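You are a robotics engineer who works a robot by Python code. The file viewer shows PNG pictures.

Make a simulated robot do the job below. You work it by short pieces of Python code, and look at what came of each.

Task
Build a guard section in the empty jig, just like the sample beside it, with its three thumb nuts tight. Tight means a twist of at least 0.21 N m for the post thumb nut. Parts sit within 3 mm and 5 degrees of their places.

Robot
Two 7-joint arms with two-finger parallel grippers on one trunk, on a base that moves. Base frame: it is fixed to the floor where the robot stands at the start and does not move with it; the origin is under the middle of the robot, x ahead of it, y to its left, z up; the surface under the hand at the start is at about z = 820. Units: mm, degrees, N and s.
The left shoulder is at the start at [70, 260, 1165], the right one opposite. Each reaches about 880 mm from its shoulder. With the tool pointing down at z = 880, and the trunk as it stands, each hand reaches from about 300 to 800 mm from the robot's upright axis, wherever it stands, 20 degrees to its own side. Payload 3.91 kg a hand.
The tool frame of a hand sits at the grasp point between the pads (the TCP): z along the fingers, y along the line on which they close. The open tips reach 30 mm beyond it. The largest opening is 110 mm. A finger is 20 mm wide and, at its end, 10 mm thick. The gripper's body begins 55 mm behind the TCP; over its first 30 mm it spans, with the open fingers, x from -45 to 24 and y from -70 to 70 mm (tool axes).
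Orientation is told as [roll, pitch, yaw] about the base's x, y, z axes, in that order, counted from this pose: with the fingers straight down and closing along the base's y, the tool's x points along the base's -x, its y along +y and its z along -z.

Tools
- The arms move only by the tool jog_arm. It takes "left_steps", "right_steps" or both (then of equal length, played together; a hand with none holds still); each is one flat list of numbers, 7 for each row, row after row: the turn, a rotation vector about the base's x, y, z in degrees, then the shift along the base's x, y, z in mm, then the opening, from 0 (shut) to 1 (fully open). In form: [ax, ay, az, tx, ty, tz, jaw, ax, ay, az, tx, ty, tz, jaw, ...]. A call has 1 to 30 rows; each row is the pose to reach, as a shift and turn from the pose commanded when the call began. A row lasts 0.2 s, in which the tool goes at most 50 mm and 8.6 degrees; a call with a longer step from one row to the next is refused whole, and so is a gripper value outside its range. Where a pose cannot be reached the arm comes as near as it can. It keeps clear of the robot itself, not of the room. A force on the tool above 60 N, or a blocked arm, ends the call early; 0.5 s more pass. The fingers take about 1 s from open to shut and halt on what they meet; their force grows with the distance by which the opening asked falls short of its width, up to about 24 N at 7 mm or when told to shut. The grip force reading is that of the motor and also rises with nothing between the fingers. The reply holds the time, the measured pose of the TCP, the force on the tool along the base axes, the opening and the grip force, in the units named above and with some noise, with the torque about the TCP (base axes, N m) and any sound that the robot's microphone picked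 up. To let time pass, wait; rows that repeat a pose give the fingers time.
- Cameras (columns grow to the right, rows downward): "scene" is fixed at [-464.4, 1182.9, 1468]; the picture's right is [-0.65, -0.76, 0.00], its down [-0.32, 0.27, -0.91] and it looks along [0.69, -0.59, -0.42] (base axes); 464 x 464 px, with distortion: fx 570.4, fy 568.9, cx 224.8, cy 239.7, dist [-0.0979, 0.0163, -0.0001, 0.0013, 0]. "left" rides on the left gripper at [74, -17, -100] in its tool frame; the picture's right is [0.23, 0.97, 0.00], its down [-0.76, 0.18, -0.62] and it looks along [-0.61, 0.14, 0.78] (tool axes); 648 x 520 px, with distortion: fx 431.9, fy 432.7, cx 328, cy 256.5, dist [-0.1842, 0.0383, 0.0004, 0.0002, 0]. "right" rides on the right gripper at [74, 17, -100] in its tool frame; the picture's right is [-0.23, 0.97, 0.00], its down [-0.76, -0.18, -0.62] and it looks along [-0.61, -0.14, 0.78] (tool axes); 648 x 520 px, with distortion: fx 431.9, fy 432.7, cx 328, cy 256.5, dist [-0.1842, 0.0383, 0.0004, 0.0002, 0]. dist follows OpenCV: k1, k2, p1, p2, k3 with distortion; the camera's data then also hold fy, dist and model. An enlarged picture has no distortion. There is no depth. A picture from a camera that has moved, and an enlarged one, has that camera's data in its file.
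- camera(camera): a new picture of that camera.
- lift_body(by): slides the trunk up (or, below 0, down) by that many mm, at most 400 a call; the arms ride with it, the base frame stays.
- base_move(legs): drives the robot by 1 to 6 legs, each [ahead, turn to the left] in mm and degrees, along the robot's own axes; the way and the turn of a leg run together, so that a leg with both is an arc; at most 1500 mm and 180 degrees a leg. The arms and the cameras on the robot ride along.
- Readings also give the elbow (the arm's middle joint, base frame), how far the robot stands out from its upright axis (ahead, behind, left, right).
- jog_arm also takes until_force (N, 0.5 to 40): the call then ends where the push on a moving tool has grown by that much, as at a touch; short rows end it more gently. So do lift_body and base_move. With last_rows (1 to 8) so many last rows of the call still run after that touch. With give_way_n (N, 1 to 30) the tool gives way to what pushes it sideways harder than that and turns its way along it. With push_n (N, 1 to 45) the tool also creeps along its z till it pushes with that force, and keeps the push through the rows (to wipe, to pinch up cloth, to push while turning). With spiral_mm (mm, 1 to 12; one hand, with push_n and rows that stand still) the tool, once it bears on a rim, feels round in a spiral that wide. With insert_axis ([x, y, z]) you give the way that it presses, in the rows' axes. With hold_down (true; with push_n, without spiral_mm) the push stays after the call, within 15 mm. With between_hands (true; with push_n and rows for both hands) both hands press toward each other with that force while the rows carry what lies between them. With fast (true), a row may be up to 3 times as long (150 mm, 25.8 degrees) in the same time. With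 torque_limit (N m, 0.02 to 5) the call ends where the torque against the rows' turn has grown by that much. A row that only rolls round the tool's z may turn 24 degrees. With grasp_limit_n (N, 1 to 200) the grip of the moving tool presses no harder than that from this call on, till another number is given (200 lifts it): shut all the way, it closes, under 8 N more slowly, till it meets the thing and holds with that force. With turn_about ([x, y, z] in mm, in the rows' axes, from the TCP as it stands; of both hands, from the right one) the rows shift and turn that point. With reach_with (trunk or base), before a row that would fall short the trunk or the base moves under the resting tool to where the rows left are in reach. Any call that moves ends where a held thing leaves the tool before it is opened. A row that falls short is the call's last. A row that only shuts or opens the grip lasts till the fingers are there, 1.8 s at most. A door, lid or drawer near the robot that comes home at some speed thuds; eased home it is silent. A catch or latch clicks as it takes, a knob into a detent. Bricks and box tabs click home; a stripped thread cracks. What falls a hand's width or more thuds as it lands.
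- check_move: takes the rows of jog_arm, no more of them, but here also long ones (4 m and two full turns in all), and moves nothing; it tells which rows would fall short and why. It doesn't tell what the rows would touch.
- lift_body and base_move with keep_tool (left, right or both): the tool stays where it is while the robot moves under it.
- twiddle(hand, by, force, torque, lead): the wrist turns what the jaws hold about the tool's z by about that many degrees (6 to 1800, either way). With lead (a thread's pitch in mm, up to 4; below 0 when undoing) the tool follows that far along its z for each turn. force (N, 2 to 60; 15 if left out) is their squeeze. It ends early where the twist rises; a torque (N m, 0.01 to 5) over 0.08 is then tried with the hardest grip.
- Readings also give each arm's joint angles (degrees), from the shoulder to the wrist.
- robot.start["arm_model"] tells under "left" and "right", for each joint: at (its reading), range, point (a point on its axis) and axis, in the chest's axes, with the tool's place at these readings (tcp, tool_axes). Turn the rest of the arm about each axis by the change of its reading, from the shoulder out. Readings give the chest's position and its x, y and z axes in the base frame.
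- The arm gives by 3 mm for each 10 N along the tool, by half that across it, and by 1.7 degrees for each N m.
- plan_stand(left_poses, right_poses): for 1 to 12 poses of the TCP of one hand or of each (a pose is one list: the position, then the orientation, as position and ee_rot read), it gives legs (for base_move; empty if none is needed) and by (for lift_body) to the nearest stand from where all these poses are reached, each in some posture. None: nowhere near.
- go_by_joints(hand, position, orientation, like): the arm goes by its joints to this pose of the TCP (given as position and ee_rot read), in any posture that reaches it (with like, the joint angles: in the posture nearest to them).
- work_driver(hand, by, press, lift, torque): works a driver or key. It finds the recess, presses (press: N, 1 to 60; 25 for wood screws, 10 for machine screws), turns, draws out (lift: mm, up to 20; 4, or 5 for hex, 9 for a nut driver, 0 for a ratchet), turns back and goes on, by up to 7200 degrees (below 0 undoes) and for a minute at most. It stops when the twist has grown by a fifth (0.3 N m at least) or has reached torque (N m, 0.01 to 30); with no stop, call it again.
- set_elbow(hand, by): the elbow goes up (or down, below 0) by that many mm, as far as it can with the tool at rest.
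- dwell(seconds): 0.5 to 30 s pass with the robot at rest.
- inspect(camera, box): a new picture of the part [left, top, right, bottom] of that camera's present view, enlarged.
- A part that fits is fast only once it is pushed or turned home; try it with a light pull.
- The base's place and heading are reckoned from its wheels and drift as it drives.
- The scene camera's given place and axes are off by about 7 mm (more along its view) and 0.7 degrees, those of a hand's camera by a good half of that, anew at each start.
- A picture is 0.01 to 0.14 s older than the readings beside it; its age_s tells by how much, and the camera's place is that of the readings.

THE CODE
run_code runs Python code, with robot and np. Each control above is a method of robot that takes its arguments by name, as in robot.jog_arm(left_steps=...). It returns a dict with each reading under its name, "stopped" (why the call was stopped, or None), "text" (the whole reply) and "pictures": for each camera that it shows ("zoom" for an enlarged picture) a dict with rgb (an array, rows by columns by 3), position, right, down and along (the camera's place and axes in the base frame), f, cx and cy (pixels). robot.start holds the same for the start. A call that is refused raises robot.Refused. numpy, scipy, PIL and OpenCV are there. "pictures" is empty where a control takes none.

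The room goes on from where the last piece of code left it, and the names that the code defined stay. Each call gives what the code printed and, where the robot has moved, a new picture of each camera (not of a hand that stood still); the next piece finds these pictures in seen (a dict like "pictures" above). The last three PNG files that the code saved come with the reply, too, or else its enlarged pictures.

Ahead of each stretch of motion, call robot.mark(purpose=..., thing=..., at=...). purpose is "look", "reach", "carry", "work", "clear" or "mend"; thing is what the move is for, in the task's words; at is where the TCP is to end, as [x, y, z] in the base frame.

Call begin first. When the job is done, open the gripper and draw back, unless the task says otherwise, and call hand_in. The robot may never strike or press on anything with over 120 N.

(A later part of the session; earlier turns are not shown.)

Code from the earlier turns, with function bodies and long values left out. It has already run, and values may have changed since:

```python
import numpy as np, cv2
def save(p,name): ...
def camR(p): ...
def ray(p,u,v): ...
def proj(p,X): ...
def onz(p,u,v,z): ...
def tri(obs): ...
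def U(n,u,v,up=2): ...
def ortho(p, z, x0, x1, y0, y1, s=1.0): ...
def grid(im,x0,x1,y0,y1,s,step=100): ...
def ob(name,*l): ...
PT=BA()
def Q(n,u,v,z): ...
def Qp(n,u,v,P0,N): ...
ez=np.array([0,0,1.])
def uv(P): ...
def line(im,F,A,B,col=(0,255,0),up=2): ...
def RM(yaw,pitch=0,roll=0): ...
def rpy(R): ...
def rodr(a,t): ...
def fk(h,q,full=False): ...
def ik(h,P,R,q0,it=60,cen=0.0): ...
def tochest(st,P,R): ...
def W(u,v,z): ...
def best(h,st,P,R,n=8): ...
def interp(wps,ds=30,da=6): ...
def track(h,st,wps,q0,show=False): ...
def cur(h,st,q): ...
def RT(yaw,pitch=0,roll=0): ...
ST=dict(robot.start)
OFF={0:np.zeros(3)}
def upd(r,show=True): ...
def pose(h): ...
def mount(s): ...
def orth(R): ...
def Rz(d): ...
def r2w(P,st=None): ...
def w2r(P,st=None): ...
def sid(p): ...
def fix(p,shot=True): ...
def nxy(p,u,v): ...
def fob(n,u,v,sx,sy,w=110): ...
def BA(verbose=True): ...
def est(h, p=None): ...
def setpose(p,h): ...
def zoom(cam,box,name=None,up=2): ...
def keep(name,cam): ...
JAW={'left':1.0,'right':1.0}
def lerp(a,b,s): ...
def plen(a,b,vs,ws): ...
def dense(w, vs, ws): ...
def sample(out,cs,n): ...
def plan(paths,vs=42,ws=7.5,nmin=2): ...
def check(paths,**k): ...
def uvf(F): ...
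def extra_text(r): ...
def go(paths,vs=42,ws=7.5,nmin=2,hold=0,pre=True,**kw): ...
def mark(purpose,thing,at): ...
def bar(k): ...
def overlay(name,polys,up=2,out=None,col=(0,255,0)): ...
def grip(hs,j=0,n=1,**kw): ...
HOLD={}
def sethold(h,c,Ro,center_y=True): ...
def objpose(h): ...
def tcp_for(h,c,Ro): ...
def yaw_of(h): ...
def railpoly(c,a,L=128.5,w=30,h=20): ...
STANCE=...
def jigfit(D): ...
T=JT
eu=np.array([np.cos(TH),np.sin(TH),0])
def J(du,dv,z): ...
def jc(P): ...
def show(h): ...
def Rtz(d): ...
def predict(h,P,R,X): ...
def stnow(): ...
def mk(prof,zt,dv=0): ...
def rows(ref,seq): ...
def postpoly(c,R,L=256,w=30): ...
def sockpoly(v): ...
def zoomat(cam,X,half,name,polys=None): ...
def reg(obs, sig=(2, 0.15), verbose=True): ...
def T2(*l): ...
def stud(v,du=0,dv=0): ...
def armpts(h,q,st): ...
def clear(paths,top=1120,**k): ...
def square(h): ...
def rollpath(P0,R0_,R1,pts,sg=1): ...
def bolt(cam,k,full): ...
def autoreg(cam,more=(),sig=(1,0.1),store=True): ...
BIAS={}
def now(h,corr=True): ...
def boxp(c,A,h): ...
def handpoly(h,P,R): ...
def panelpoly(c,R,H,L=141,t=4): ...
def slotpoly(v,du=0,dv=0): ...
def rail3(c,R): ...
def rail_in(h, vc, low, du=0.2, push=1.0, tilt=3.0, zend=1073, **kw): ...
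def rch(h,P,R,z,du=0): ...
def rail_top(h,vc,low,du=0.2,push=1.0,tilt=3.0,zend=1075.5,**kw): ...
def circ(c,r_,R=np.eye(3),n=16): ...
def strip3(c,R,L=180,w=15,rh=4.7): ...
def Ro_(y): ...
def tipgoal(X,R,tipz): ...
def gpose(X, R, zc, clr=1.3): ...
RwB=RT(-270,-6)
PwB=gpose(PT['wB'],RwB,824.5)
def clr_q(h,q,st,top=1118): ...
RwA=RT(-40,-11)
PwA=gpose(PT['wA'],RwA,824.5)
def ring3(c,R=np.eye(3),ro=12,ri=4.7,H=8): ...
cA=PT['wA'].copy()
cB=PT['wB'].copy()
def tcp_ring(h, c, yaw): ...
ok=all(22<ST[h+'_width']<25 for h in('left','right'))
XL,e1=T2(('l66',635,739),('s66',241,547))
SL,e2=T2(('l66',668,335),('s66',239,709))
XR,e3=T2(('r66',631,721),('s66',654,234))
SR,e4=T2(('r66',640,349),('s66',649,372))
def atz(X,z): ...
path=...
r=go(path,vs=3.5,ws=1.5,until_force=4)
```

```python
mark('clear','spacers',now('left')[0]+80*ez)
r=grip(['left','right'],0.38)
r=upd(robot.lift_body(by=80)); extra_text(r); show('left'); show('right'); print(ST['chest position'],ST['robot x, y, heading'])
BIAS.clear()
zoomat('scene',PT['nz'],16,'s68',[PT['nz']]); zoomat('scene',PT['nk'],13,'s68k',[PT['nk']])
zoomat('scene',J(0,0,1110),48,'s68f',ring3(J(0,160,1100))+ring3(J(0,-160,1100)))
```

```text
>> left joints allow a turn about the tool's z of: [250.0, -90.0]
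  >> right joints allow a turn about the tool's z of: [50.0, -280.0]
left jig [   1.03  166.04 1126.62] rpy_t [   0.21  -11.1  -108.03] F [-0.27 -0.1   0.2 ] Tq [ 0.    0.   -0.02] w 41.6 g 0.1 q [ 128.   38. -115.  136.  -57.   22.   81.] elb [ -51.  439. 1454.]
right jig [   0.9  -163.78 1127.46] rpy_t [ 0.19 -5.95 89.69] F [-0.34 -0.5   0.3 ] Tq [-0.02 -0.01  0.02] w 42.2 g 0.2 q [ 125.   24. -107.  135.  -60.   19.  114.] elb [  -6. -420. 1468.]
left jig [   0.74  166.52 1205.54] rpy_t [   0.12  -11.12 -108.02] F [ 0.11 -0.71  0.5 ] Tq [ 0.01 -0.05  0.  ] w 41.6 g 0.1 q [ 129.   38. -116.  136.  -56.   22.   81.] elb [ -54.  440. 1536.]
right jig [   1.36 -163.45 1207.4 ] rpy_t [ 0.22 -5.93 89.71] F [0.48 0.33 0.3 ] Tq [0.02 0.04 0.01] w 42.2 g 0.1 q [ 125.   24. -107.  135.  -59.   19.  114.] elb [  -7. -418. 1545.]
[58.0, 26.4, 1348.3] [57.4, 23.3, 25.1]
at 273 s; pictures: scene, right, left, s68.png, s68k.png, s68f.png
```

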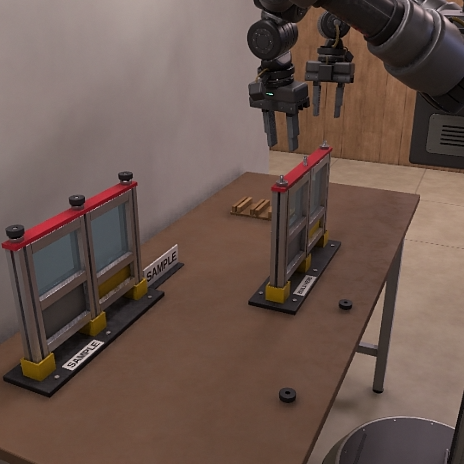

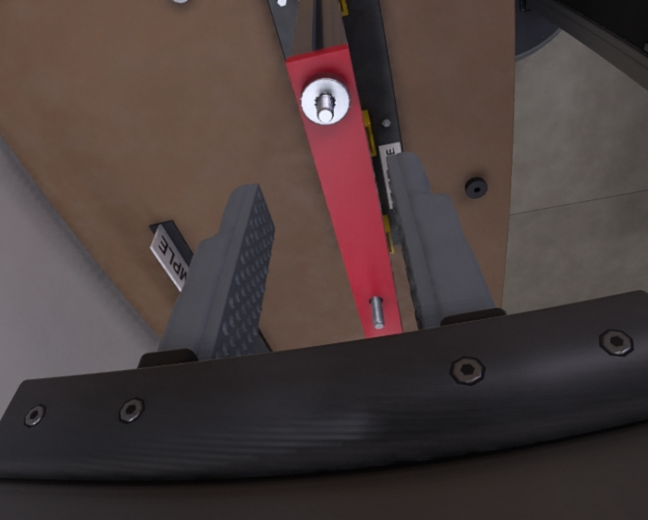

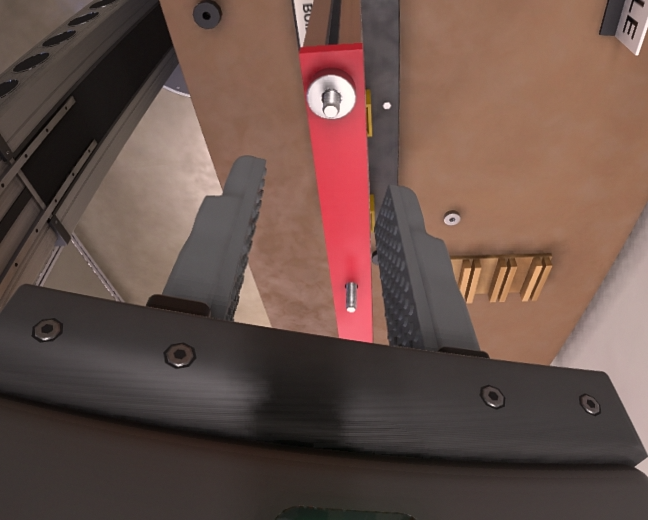

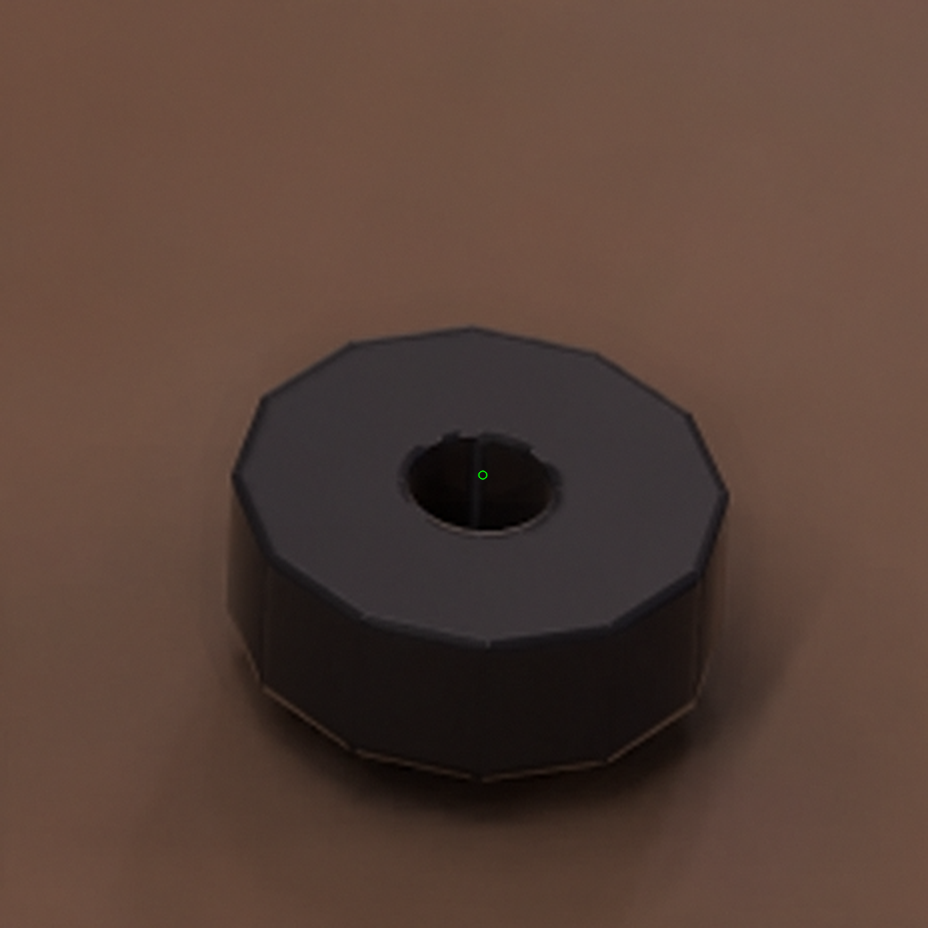

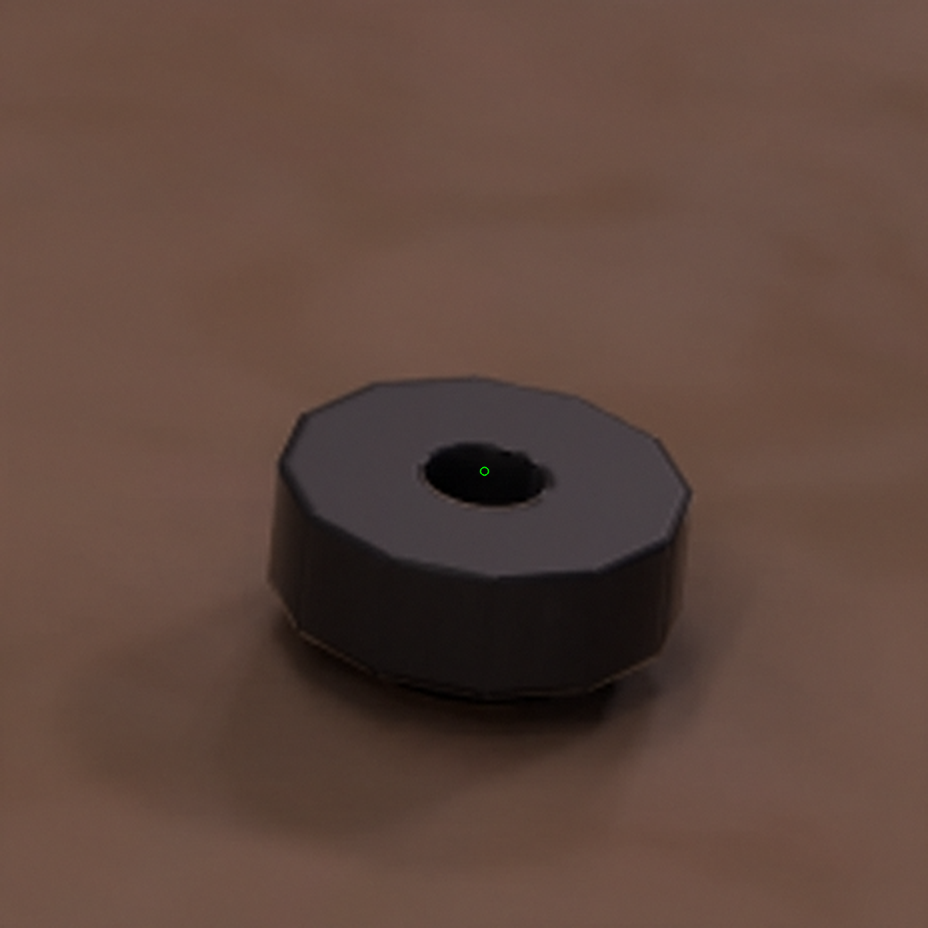

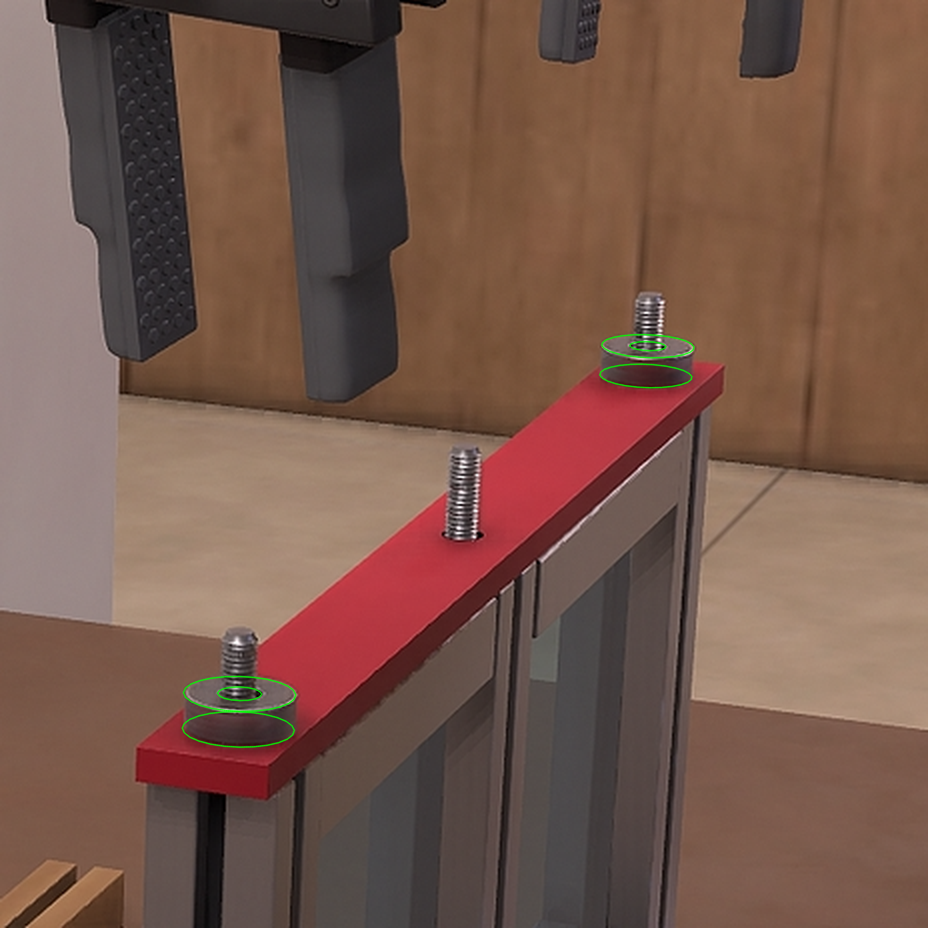

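```python
def gon(name,pts,z):
    X=np.array([jc(Q(name,u,v,z))[:2] for u,v in pts]); c=X.mean(0); d=X-c
    a=np.degrees(np.angle(np.exp(12j*np.arctan2(d[:,1],d[:,0])).mean()))/12
    print(name,'centre',c,'R',np.linalg.norm(d,axis=1),'corner angle',a); return c,a
cz,az=gon('s68',[(234,476),(729,494),(472,327),(486,644),(262,400),(700,575),(690,413),(272,560)],833.4)
ck,ak=gon('s68k',[(279,461),(691,492),(476,376),(496,579)],833.4)
def flat_yaw(a,near): y=a+15; return y+30*round((near-y)/30)
def nut3(c,R=np.eye(3),a=0,Rr=15.3):
    # c: centre of the top face
    pts=lambda z:[c+R@(Rz(T)@[Rr*np.cos(t),Rr*np.sin(t),z]) for t in np.radians(a+30*np.arange(13))]
    return [pts(0),pts(-10)]+circ(c,4.5,R)+circ(c-14*R[:,2],9,R)
yz=flat_yaw(az,-55); print(yz)
Rnz=RT(yz); Pnz=J(cz[0],cz[1],851.2)
RwC=RT(-270); PwC=gpose(PT['wC'],RwC,824.5)
path={'left':[(J(-5,330,1170),RT(-85,-4),0.42,80),(Pnz+150*ez+20*eu,Rnz,0.46,60),(Pnz+50*ez,Rnz,0.46,0)],
      'right':[(J(125,-195,1170),RwC,0.38,70),(PwC+48*ez,RwC,0.38,0)]}
clear(path,vs=38)
mark('reach','thumb nut and spacer',Pnz)
r=go(path,vs=38)
cC=PT['wC'].copy(); cC[2]=823.5; tz=J(cz[0],cz[1],833.4)
zoomat('left',tz,60,'l69',nut3(tz,a=az)); zoomat('right',cC,60,'r69',ring3(cC))
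```

```text
s68 centre [-130.36  467.47] R [14.84 14.94 14.85 14.49 14.84 14.86 14.96 14.83] corner angle -8.808836797525991
s68k centre [-146.34  124.  ] R [14.91 14.82 14.83 14.81] corner angle -13.940267291413043
-53.80883679752599
  left clearance (178, 'ring', 'row', 0, 'post', np.int64(165)) ik err 0.0 q end [  77.   86. -125.  121.  -47.  -23.   62.] J5 [-117.  495. 1163.]
  right clearance (76, 'J6', 'row', 14, 'post', np.int64(-165)) ik err 0.0 q end [  83.   18. -118.   88.  -59.   -6.   71.] J5 [ 145. -201. 1166.]
16 rows: every row is in reach
  >> left joints allow a turn about the tool's z of: [230.0, -110.0]
  >> right joints allow a turn about the tool's z of: [110.0, -250.0]
left jig [-131.6   468.55  901.  ] rpy_t [  0.28  -0.01 -53.92] F [-0.17 -0.14 -0.1 ] Tq [0.01 0.   0.  ] w 50.7 g 0.1 q [  81.   85. -129.  121.  -46.  -23.   62.] elb [-256.  599. 1322.]
right jig [ 134.88 -198.9   898.8 ] rpy_t [-0.2  -0.19 90.21] F [ 0.06 -0.36 -0.4 ] Tq [ 0.03 -0.01  0.  ] w 42.2 g 0.2 q [  85.   17. -123.   89.  -55.   -5.   73.] elb [  63. -380. 1300.]
at 277 s; pictures: scene, right, left, l69.png, r69.png
```

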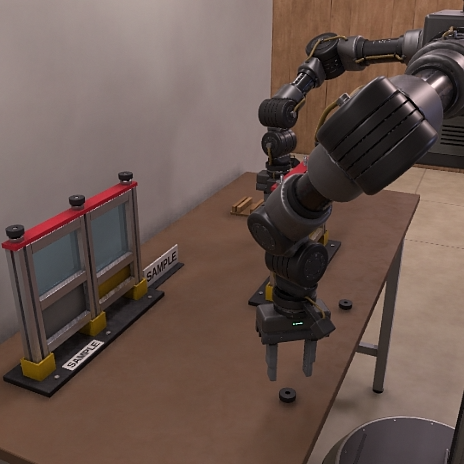

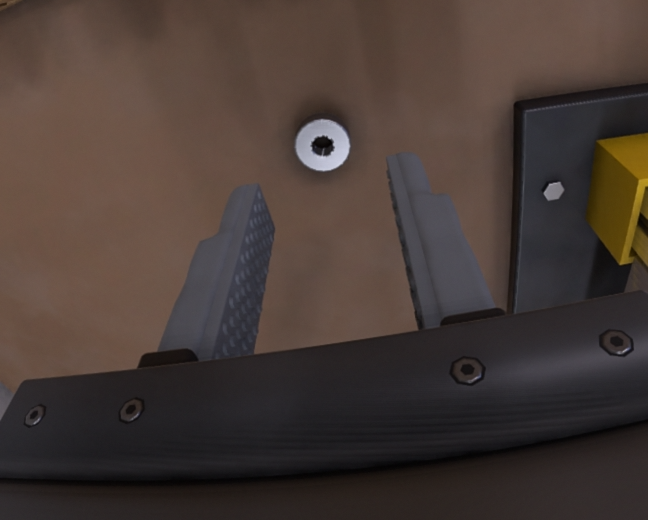

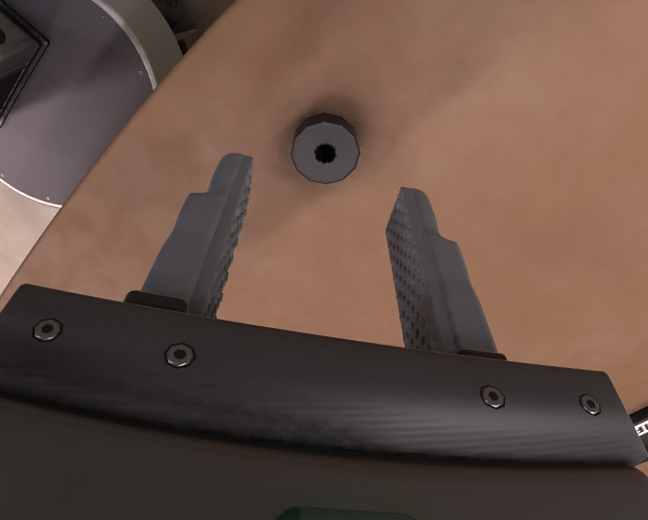

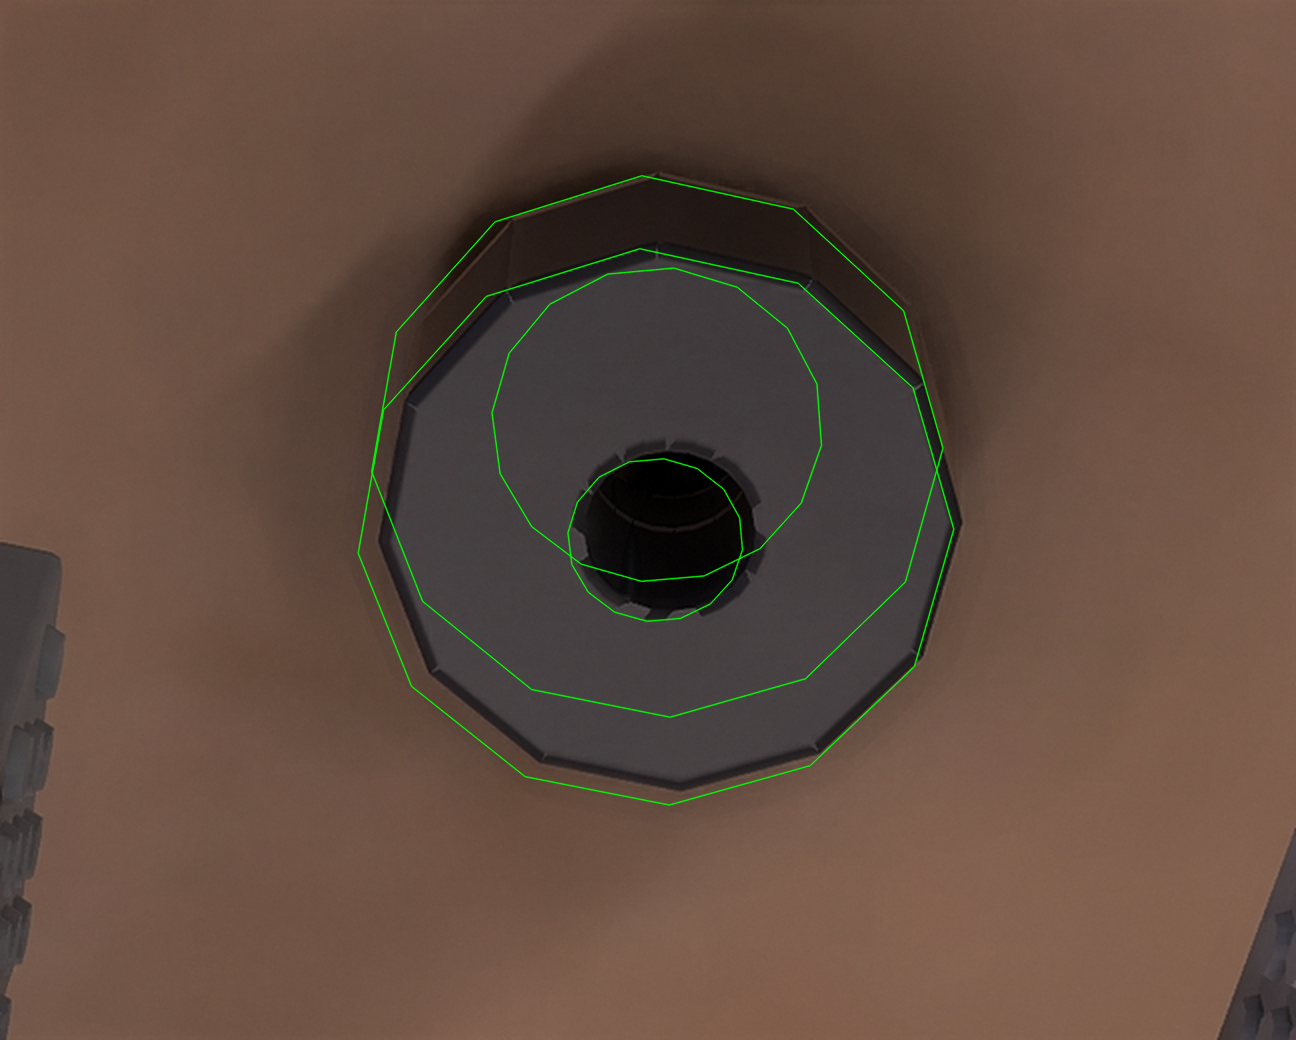

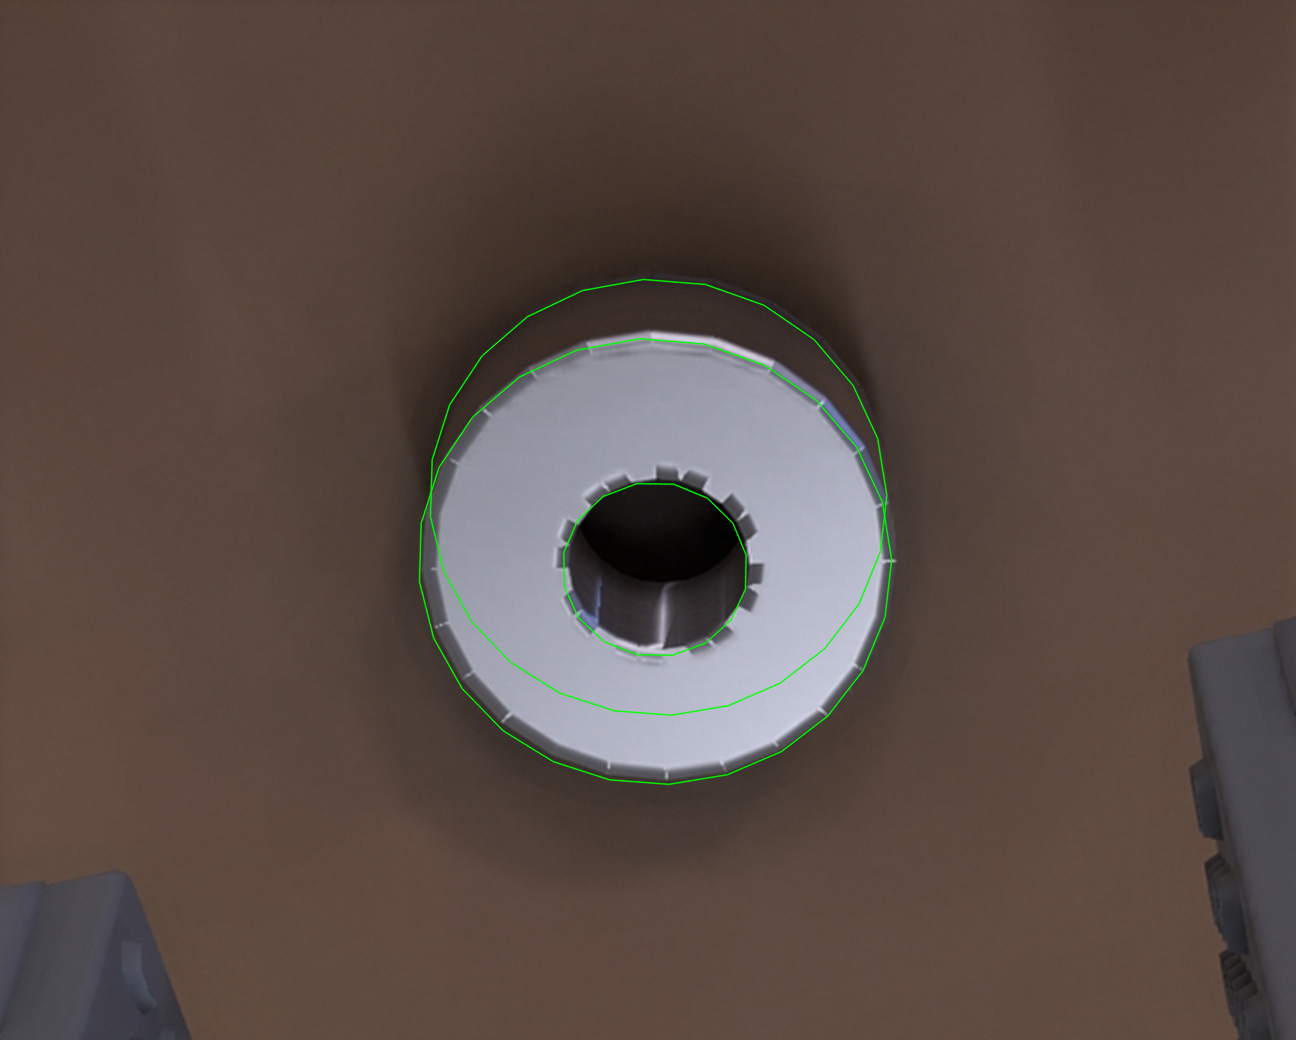

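```python
reg([('l69',tz,670,531)],sig=(1,0.1)); autoreg('right',more=[('r69',PT['wC'],661,563)],store=False)
path={'left':[(Pnz,Rnz,0.38,0)],'right':[(PwC-0.3*ez,RwC,0.34,0)]}
r=go(path,vs=14)
zoomat('left',tz,70,'l70',nut3(tz,a=az,Rr=15)+[[now('left')[0]+now('left')[1][:,2]*s for s in (10,40)]]); zoomat('right',cC,70,'r70',ring3(cC))
zoomat('scene',tz,20,'s70',nut3(tz,a=az,Rr=15))
```

```text
reg left shift uvz [-0.16 -0.75  0.18] rot [-0.01 -0.02 -0.01] rms 0.03
  bolt bRf 64 [-0.64 -0.11]
reg right shift uvz [ 0.4   0.36 -0.29] rot [-0.01 -0.02 -0.01] rms 0.04
6 rows: every row is in reach
  >> left joints allow a turn about the tool's z of: [230.0, -110.0]
  >> right joints allow a turn about the tool's z of: [120.0, -250.0]
left jig [-128.66  467.17  852.19] rpy_t [ -0.2  -0.1 -53.5] F [ 0.44 -1.19 -1.  ] Tq [ 0.04  0.01 -0.02] w 42.3 g 0.0 q [  69.   79. -126.  114.  -37.  -23.   60.] elb [-224.  593. 1298.]
right jig [ 140.25 -195.94  851.51] rpy_t [ 0.32  0.48 90.1 ] F [ 0.12  0.5  -0.7 ] Tq [-0.01  0.04 -0.02] w 38.0 g 0.0 q [  80.   14. -124.   81.  -53.   -4.   68.] elb [  56. -360. 1264.]
at 279 s; pictures: scene, right, left, l70.png, r70.png, s70.png
```

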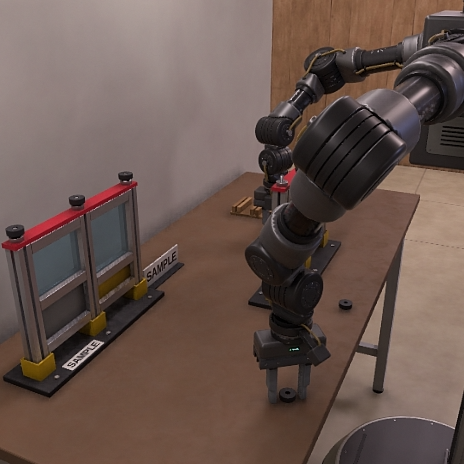

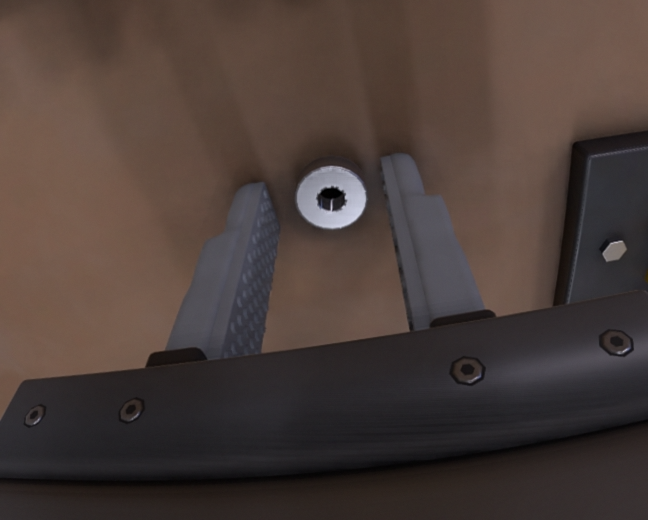

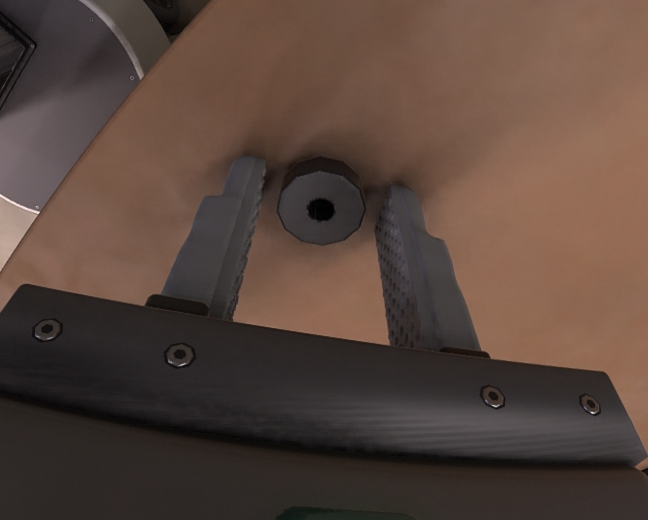

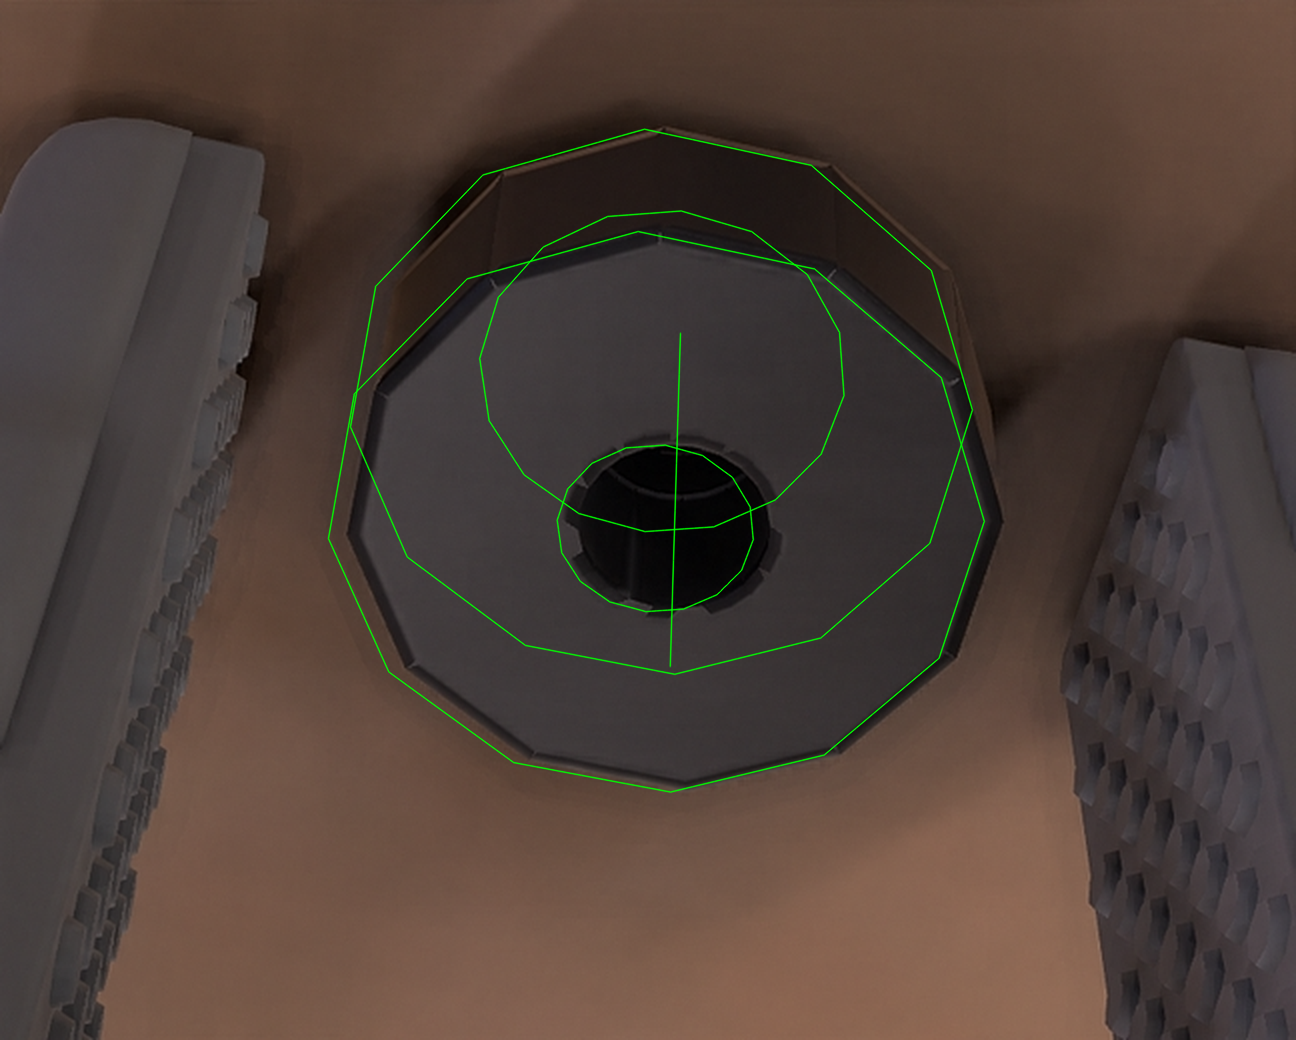

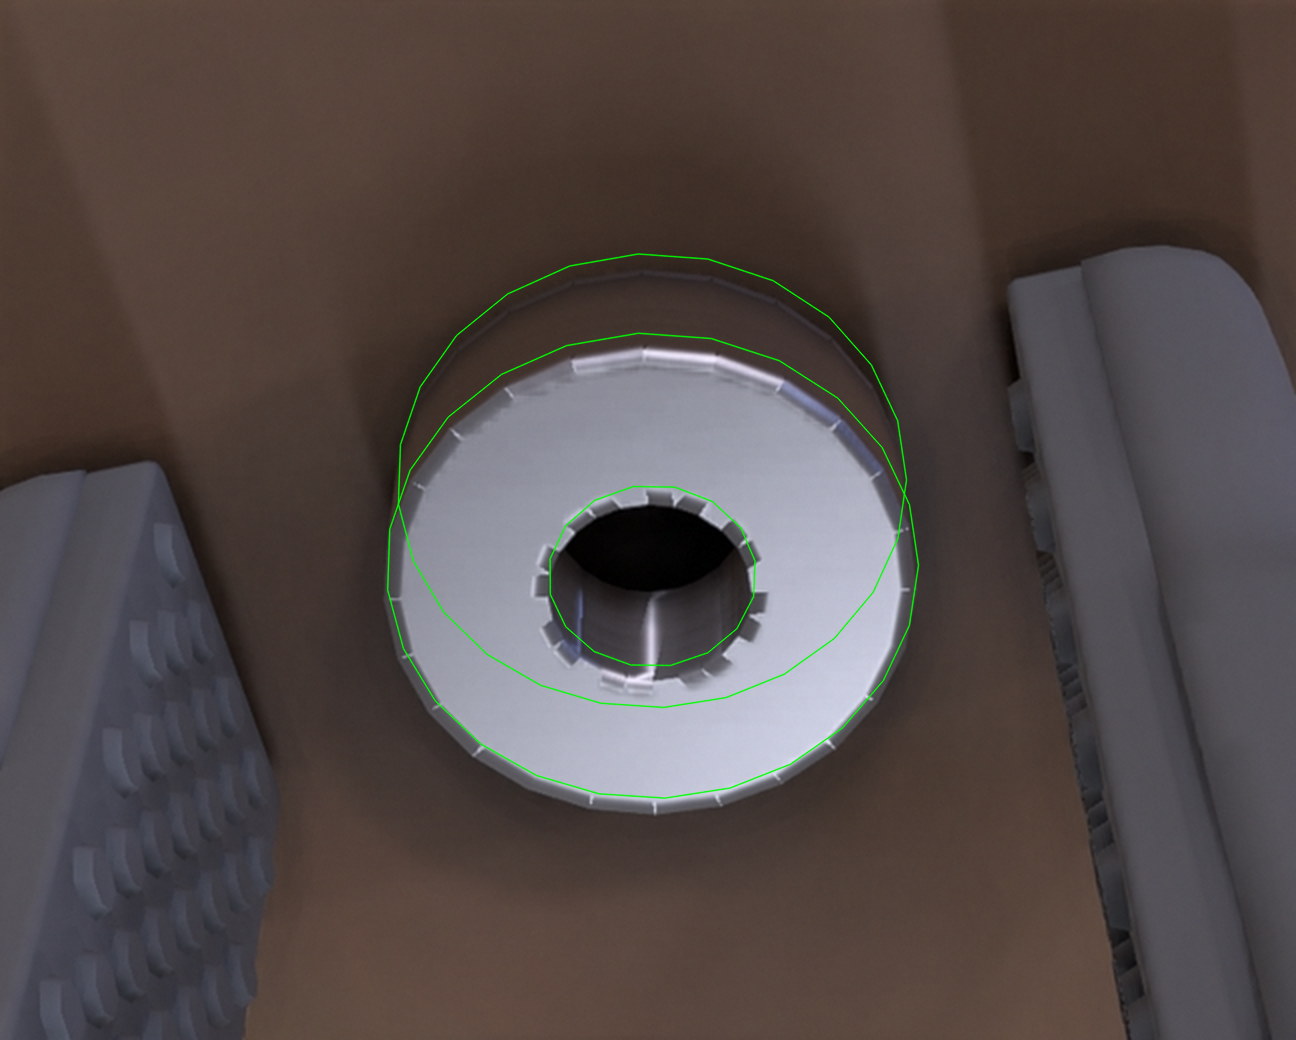

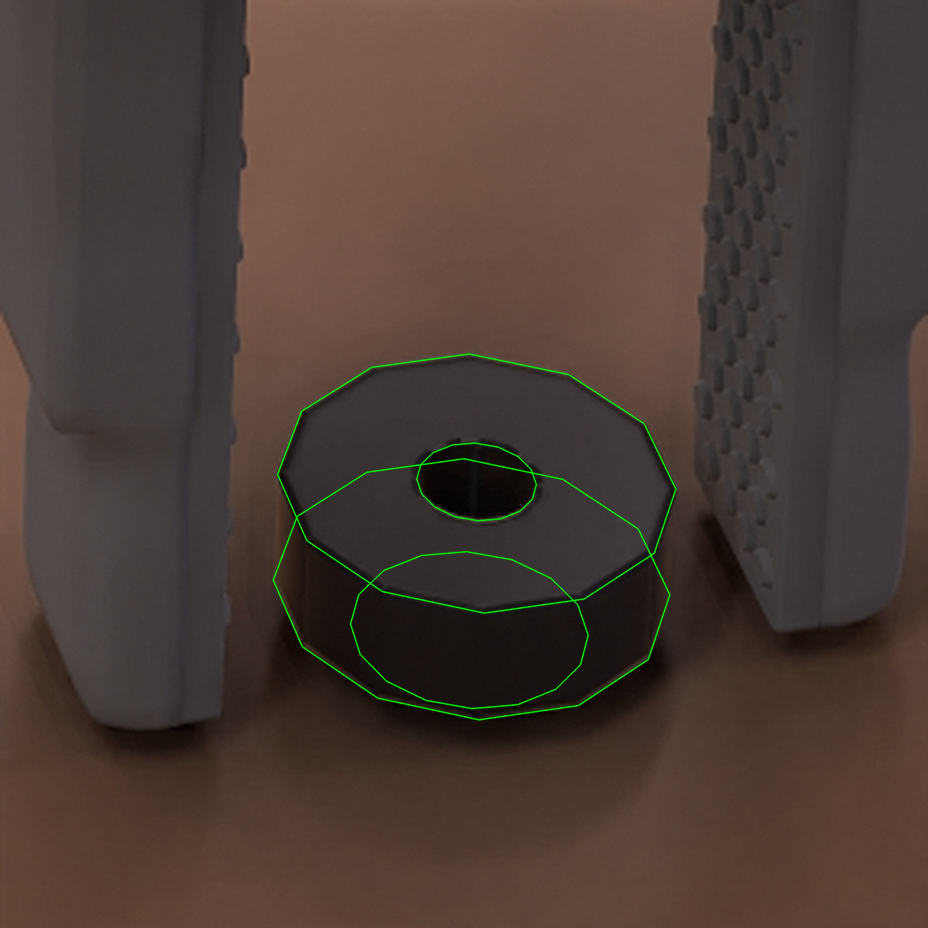

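```python
def intool(h,name,u,v,z):
    P,R=now(h,False); p,a,b=U(name,u,v); X=onz(fix(p,False),a,b,z); return R.T@(X-P)
tl=intool('left','l70',674,527,833.4); tr_=intool('right','r70',651,592,827.5); print(tl,tr_)
def nudge_grip(d):
    steps={}
    for h,t in d.items():
        P,R=now(h,False); s=Rz(-OFF[STANCE][2])@(R@np.array([t[0],t[1],0])); j=JAW[h]-0.04
        steps[h+'_steps']=[0,0,0,*s,j]+[0,0,0,*s,0]
    r=upd(robot.jog_arm(**{k:[round(float(x),3) for x in v] for k,v in steps.items()})); extra_text(r)
    for h in d: JAW[h]=0; show(h)
r=nudge_grip({'left':tl,'right':tr_})
sethold('left',tz,np.eye(3)); sethold('right',cC,np.eye(3))
zoomat('left',tz,70,'l71',nut3(tz,a=az,Rr=15)+[[now('left')[0]+now('left')[1][:,2]*s for s in (10,40)]]); zoomat('right',cC,70,'r71',ring3(cC))
```

```text
[ 1.17 -0.79 18.63] [ 1.24  1.72 24.26]
  >> left joints allow a turn about the tool's z of: [230.0, -110.0]
  >> right joints allow a turn about the tool's z of: [120.0, -250.0]
left jig [-131.    467.56  851.87] rpy_t [ -0.25  -0.1  -53.46] F [-0.18  0.08 -0.1 ] Tq [0.   0.01 0.  ] w 27.7 g 24.0 q [  69.   80. -126.  114.  -36.  -23.   60.] elb [-227.  594. 1297.]
right jig [ 137.98 -197.97  851.26] rpy_t [ 0.31  0.51 90.08] F [0.36 0.06 0.5 ] Tq [-0.07 -0.    0.01] w 21.4 g 23.7 q [  80.   14. -124.   81.  -53.   -5.   69.] elb [  61. -365. 1261.]
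left object in tool [-0.42  0.   18.47]
right object in tool [ 0.2   0.   27.77]
at 280 s; pictures: scene, right, left, l71.png, r71.png
```

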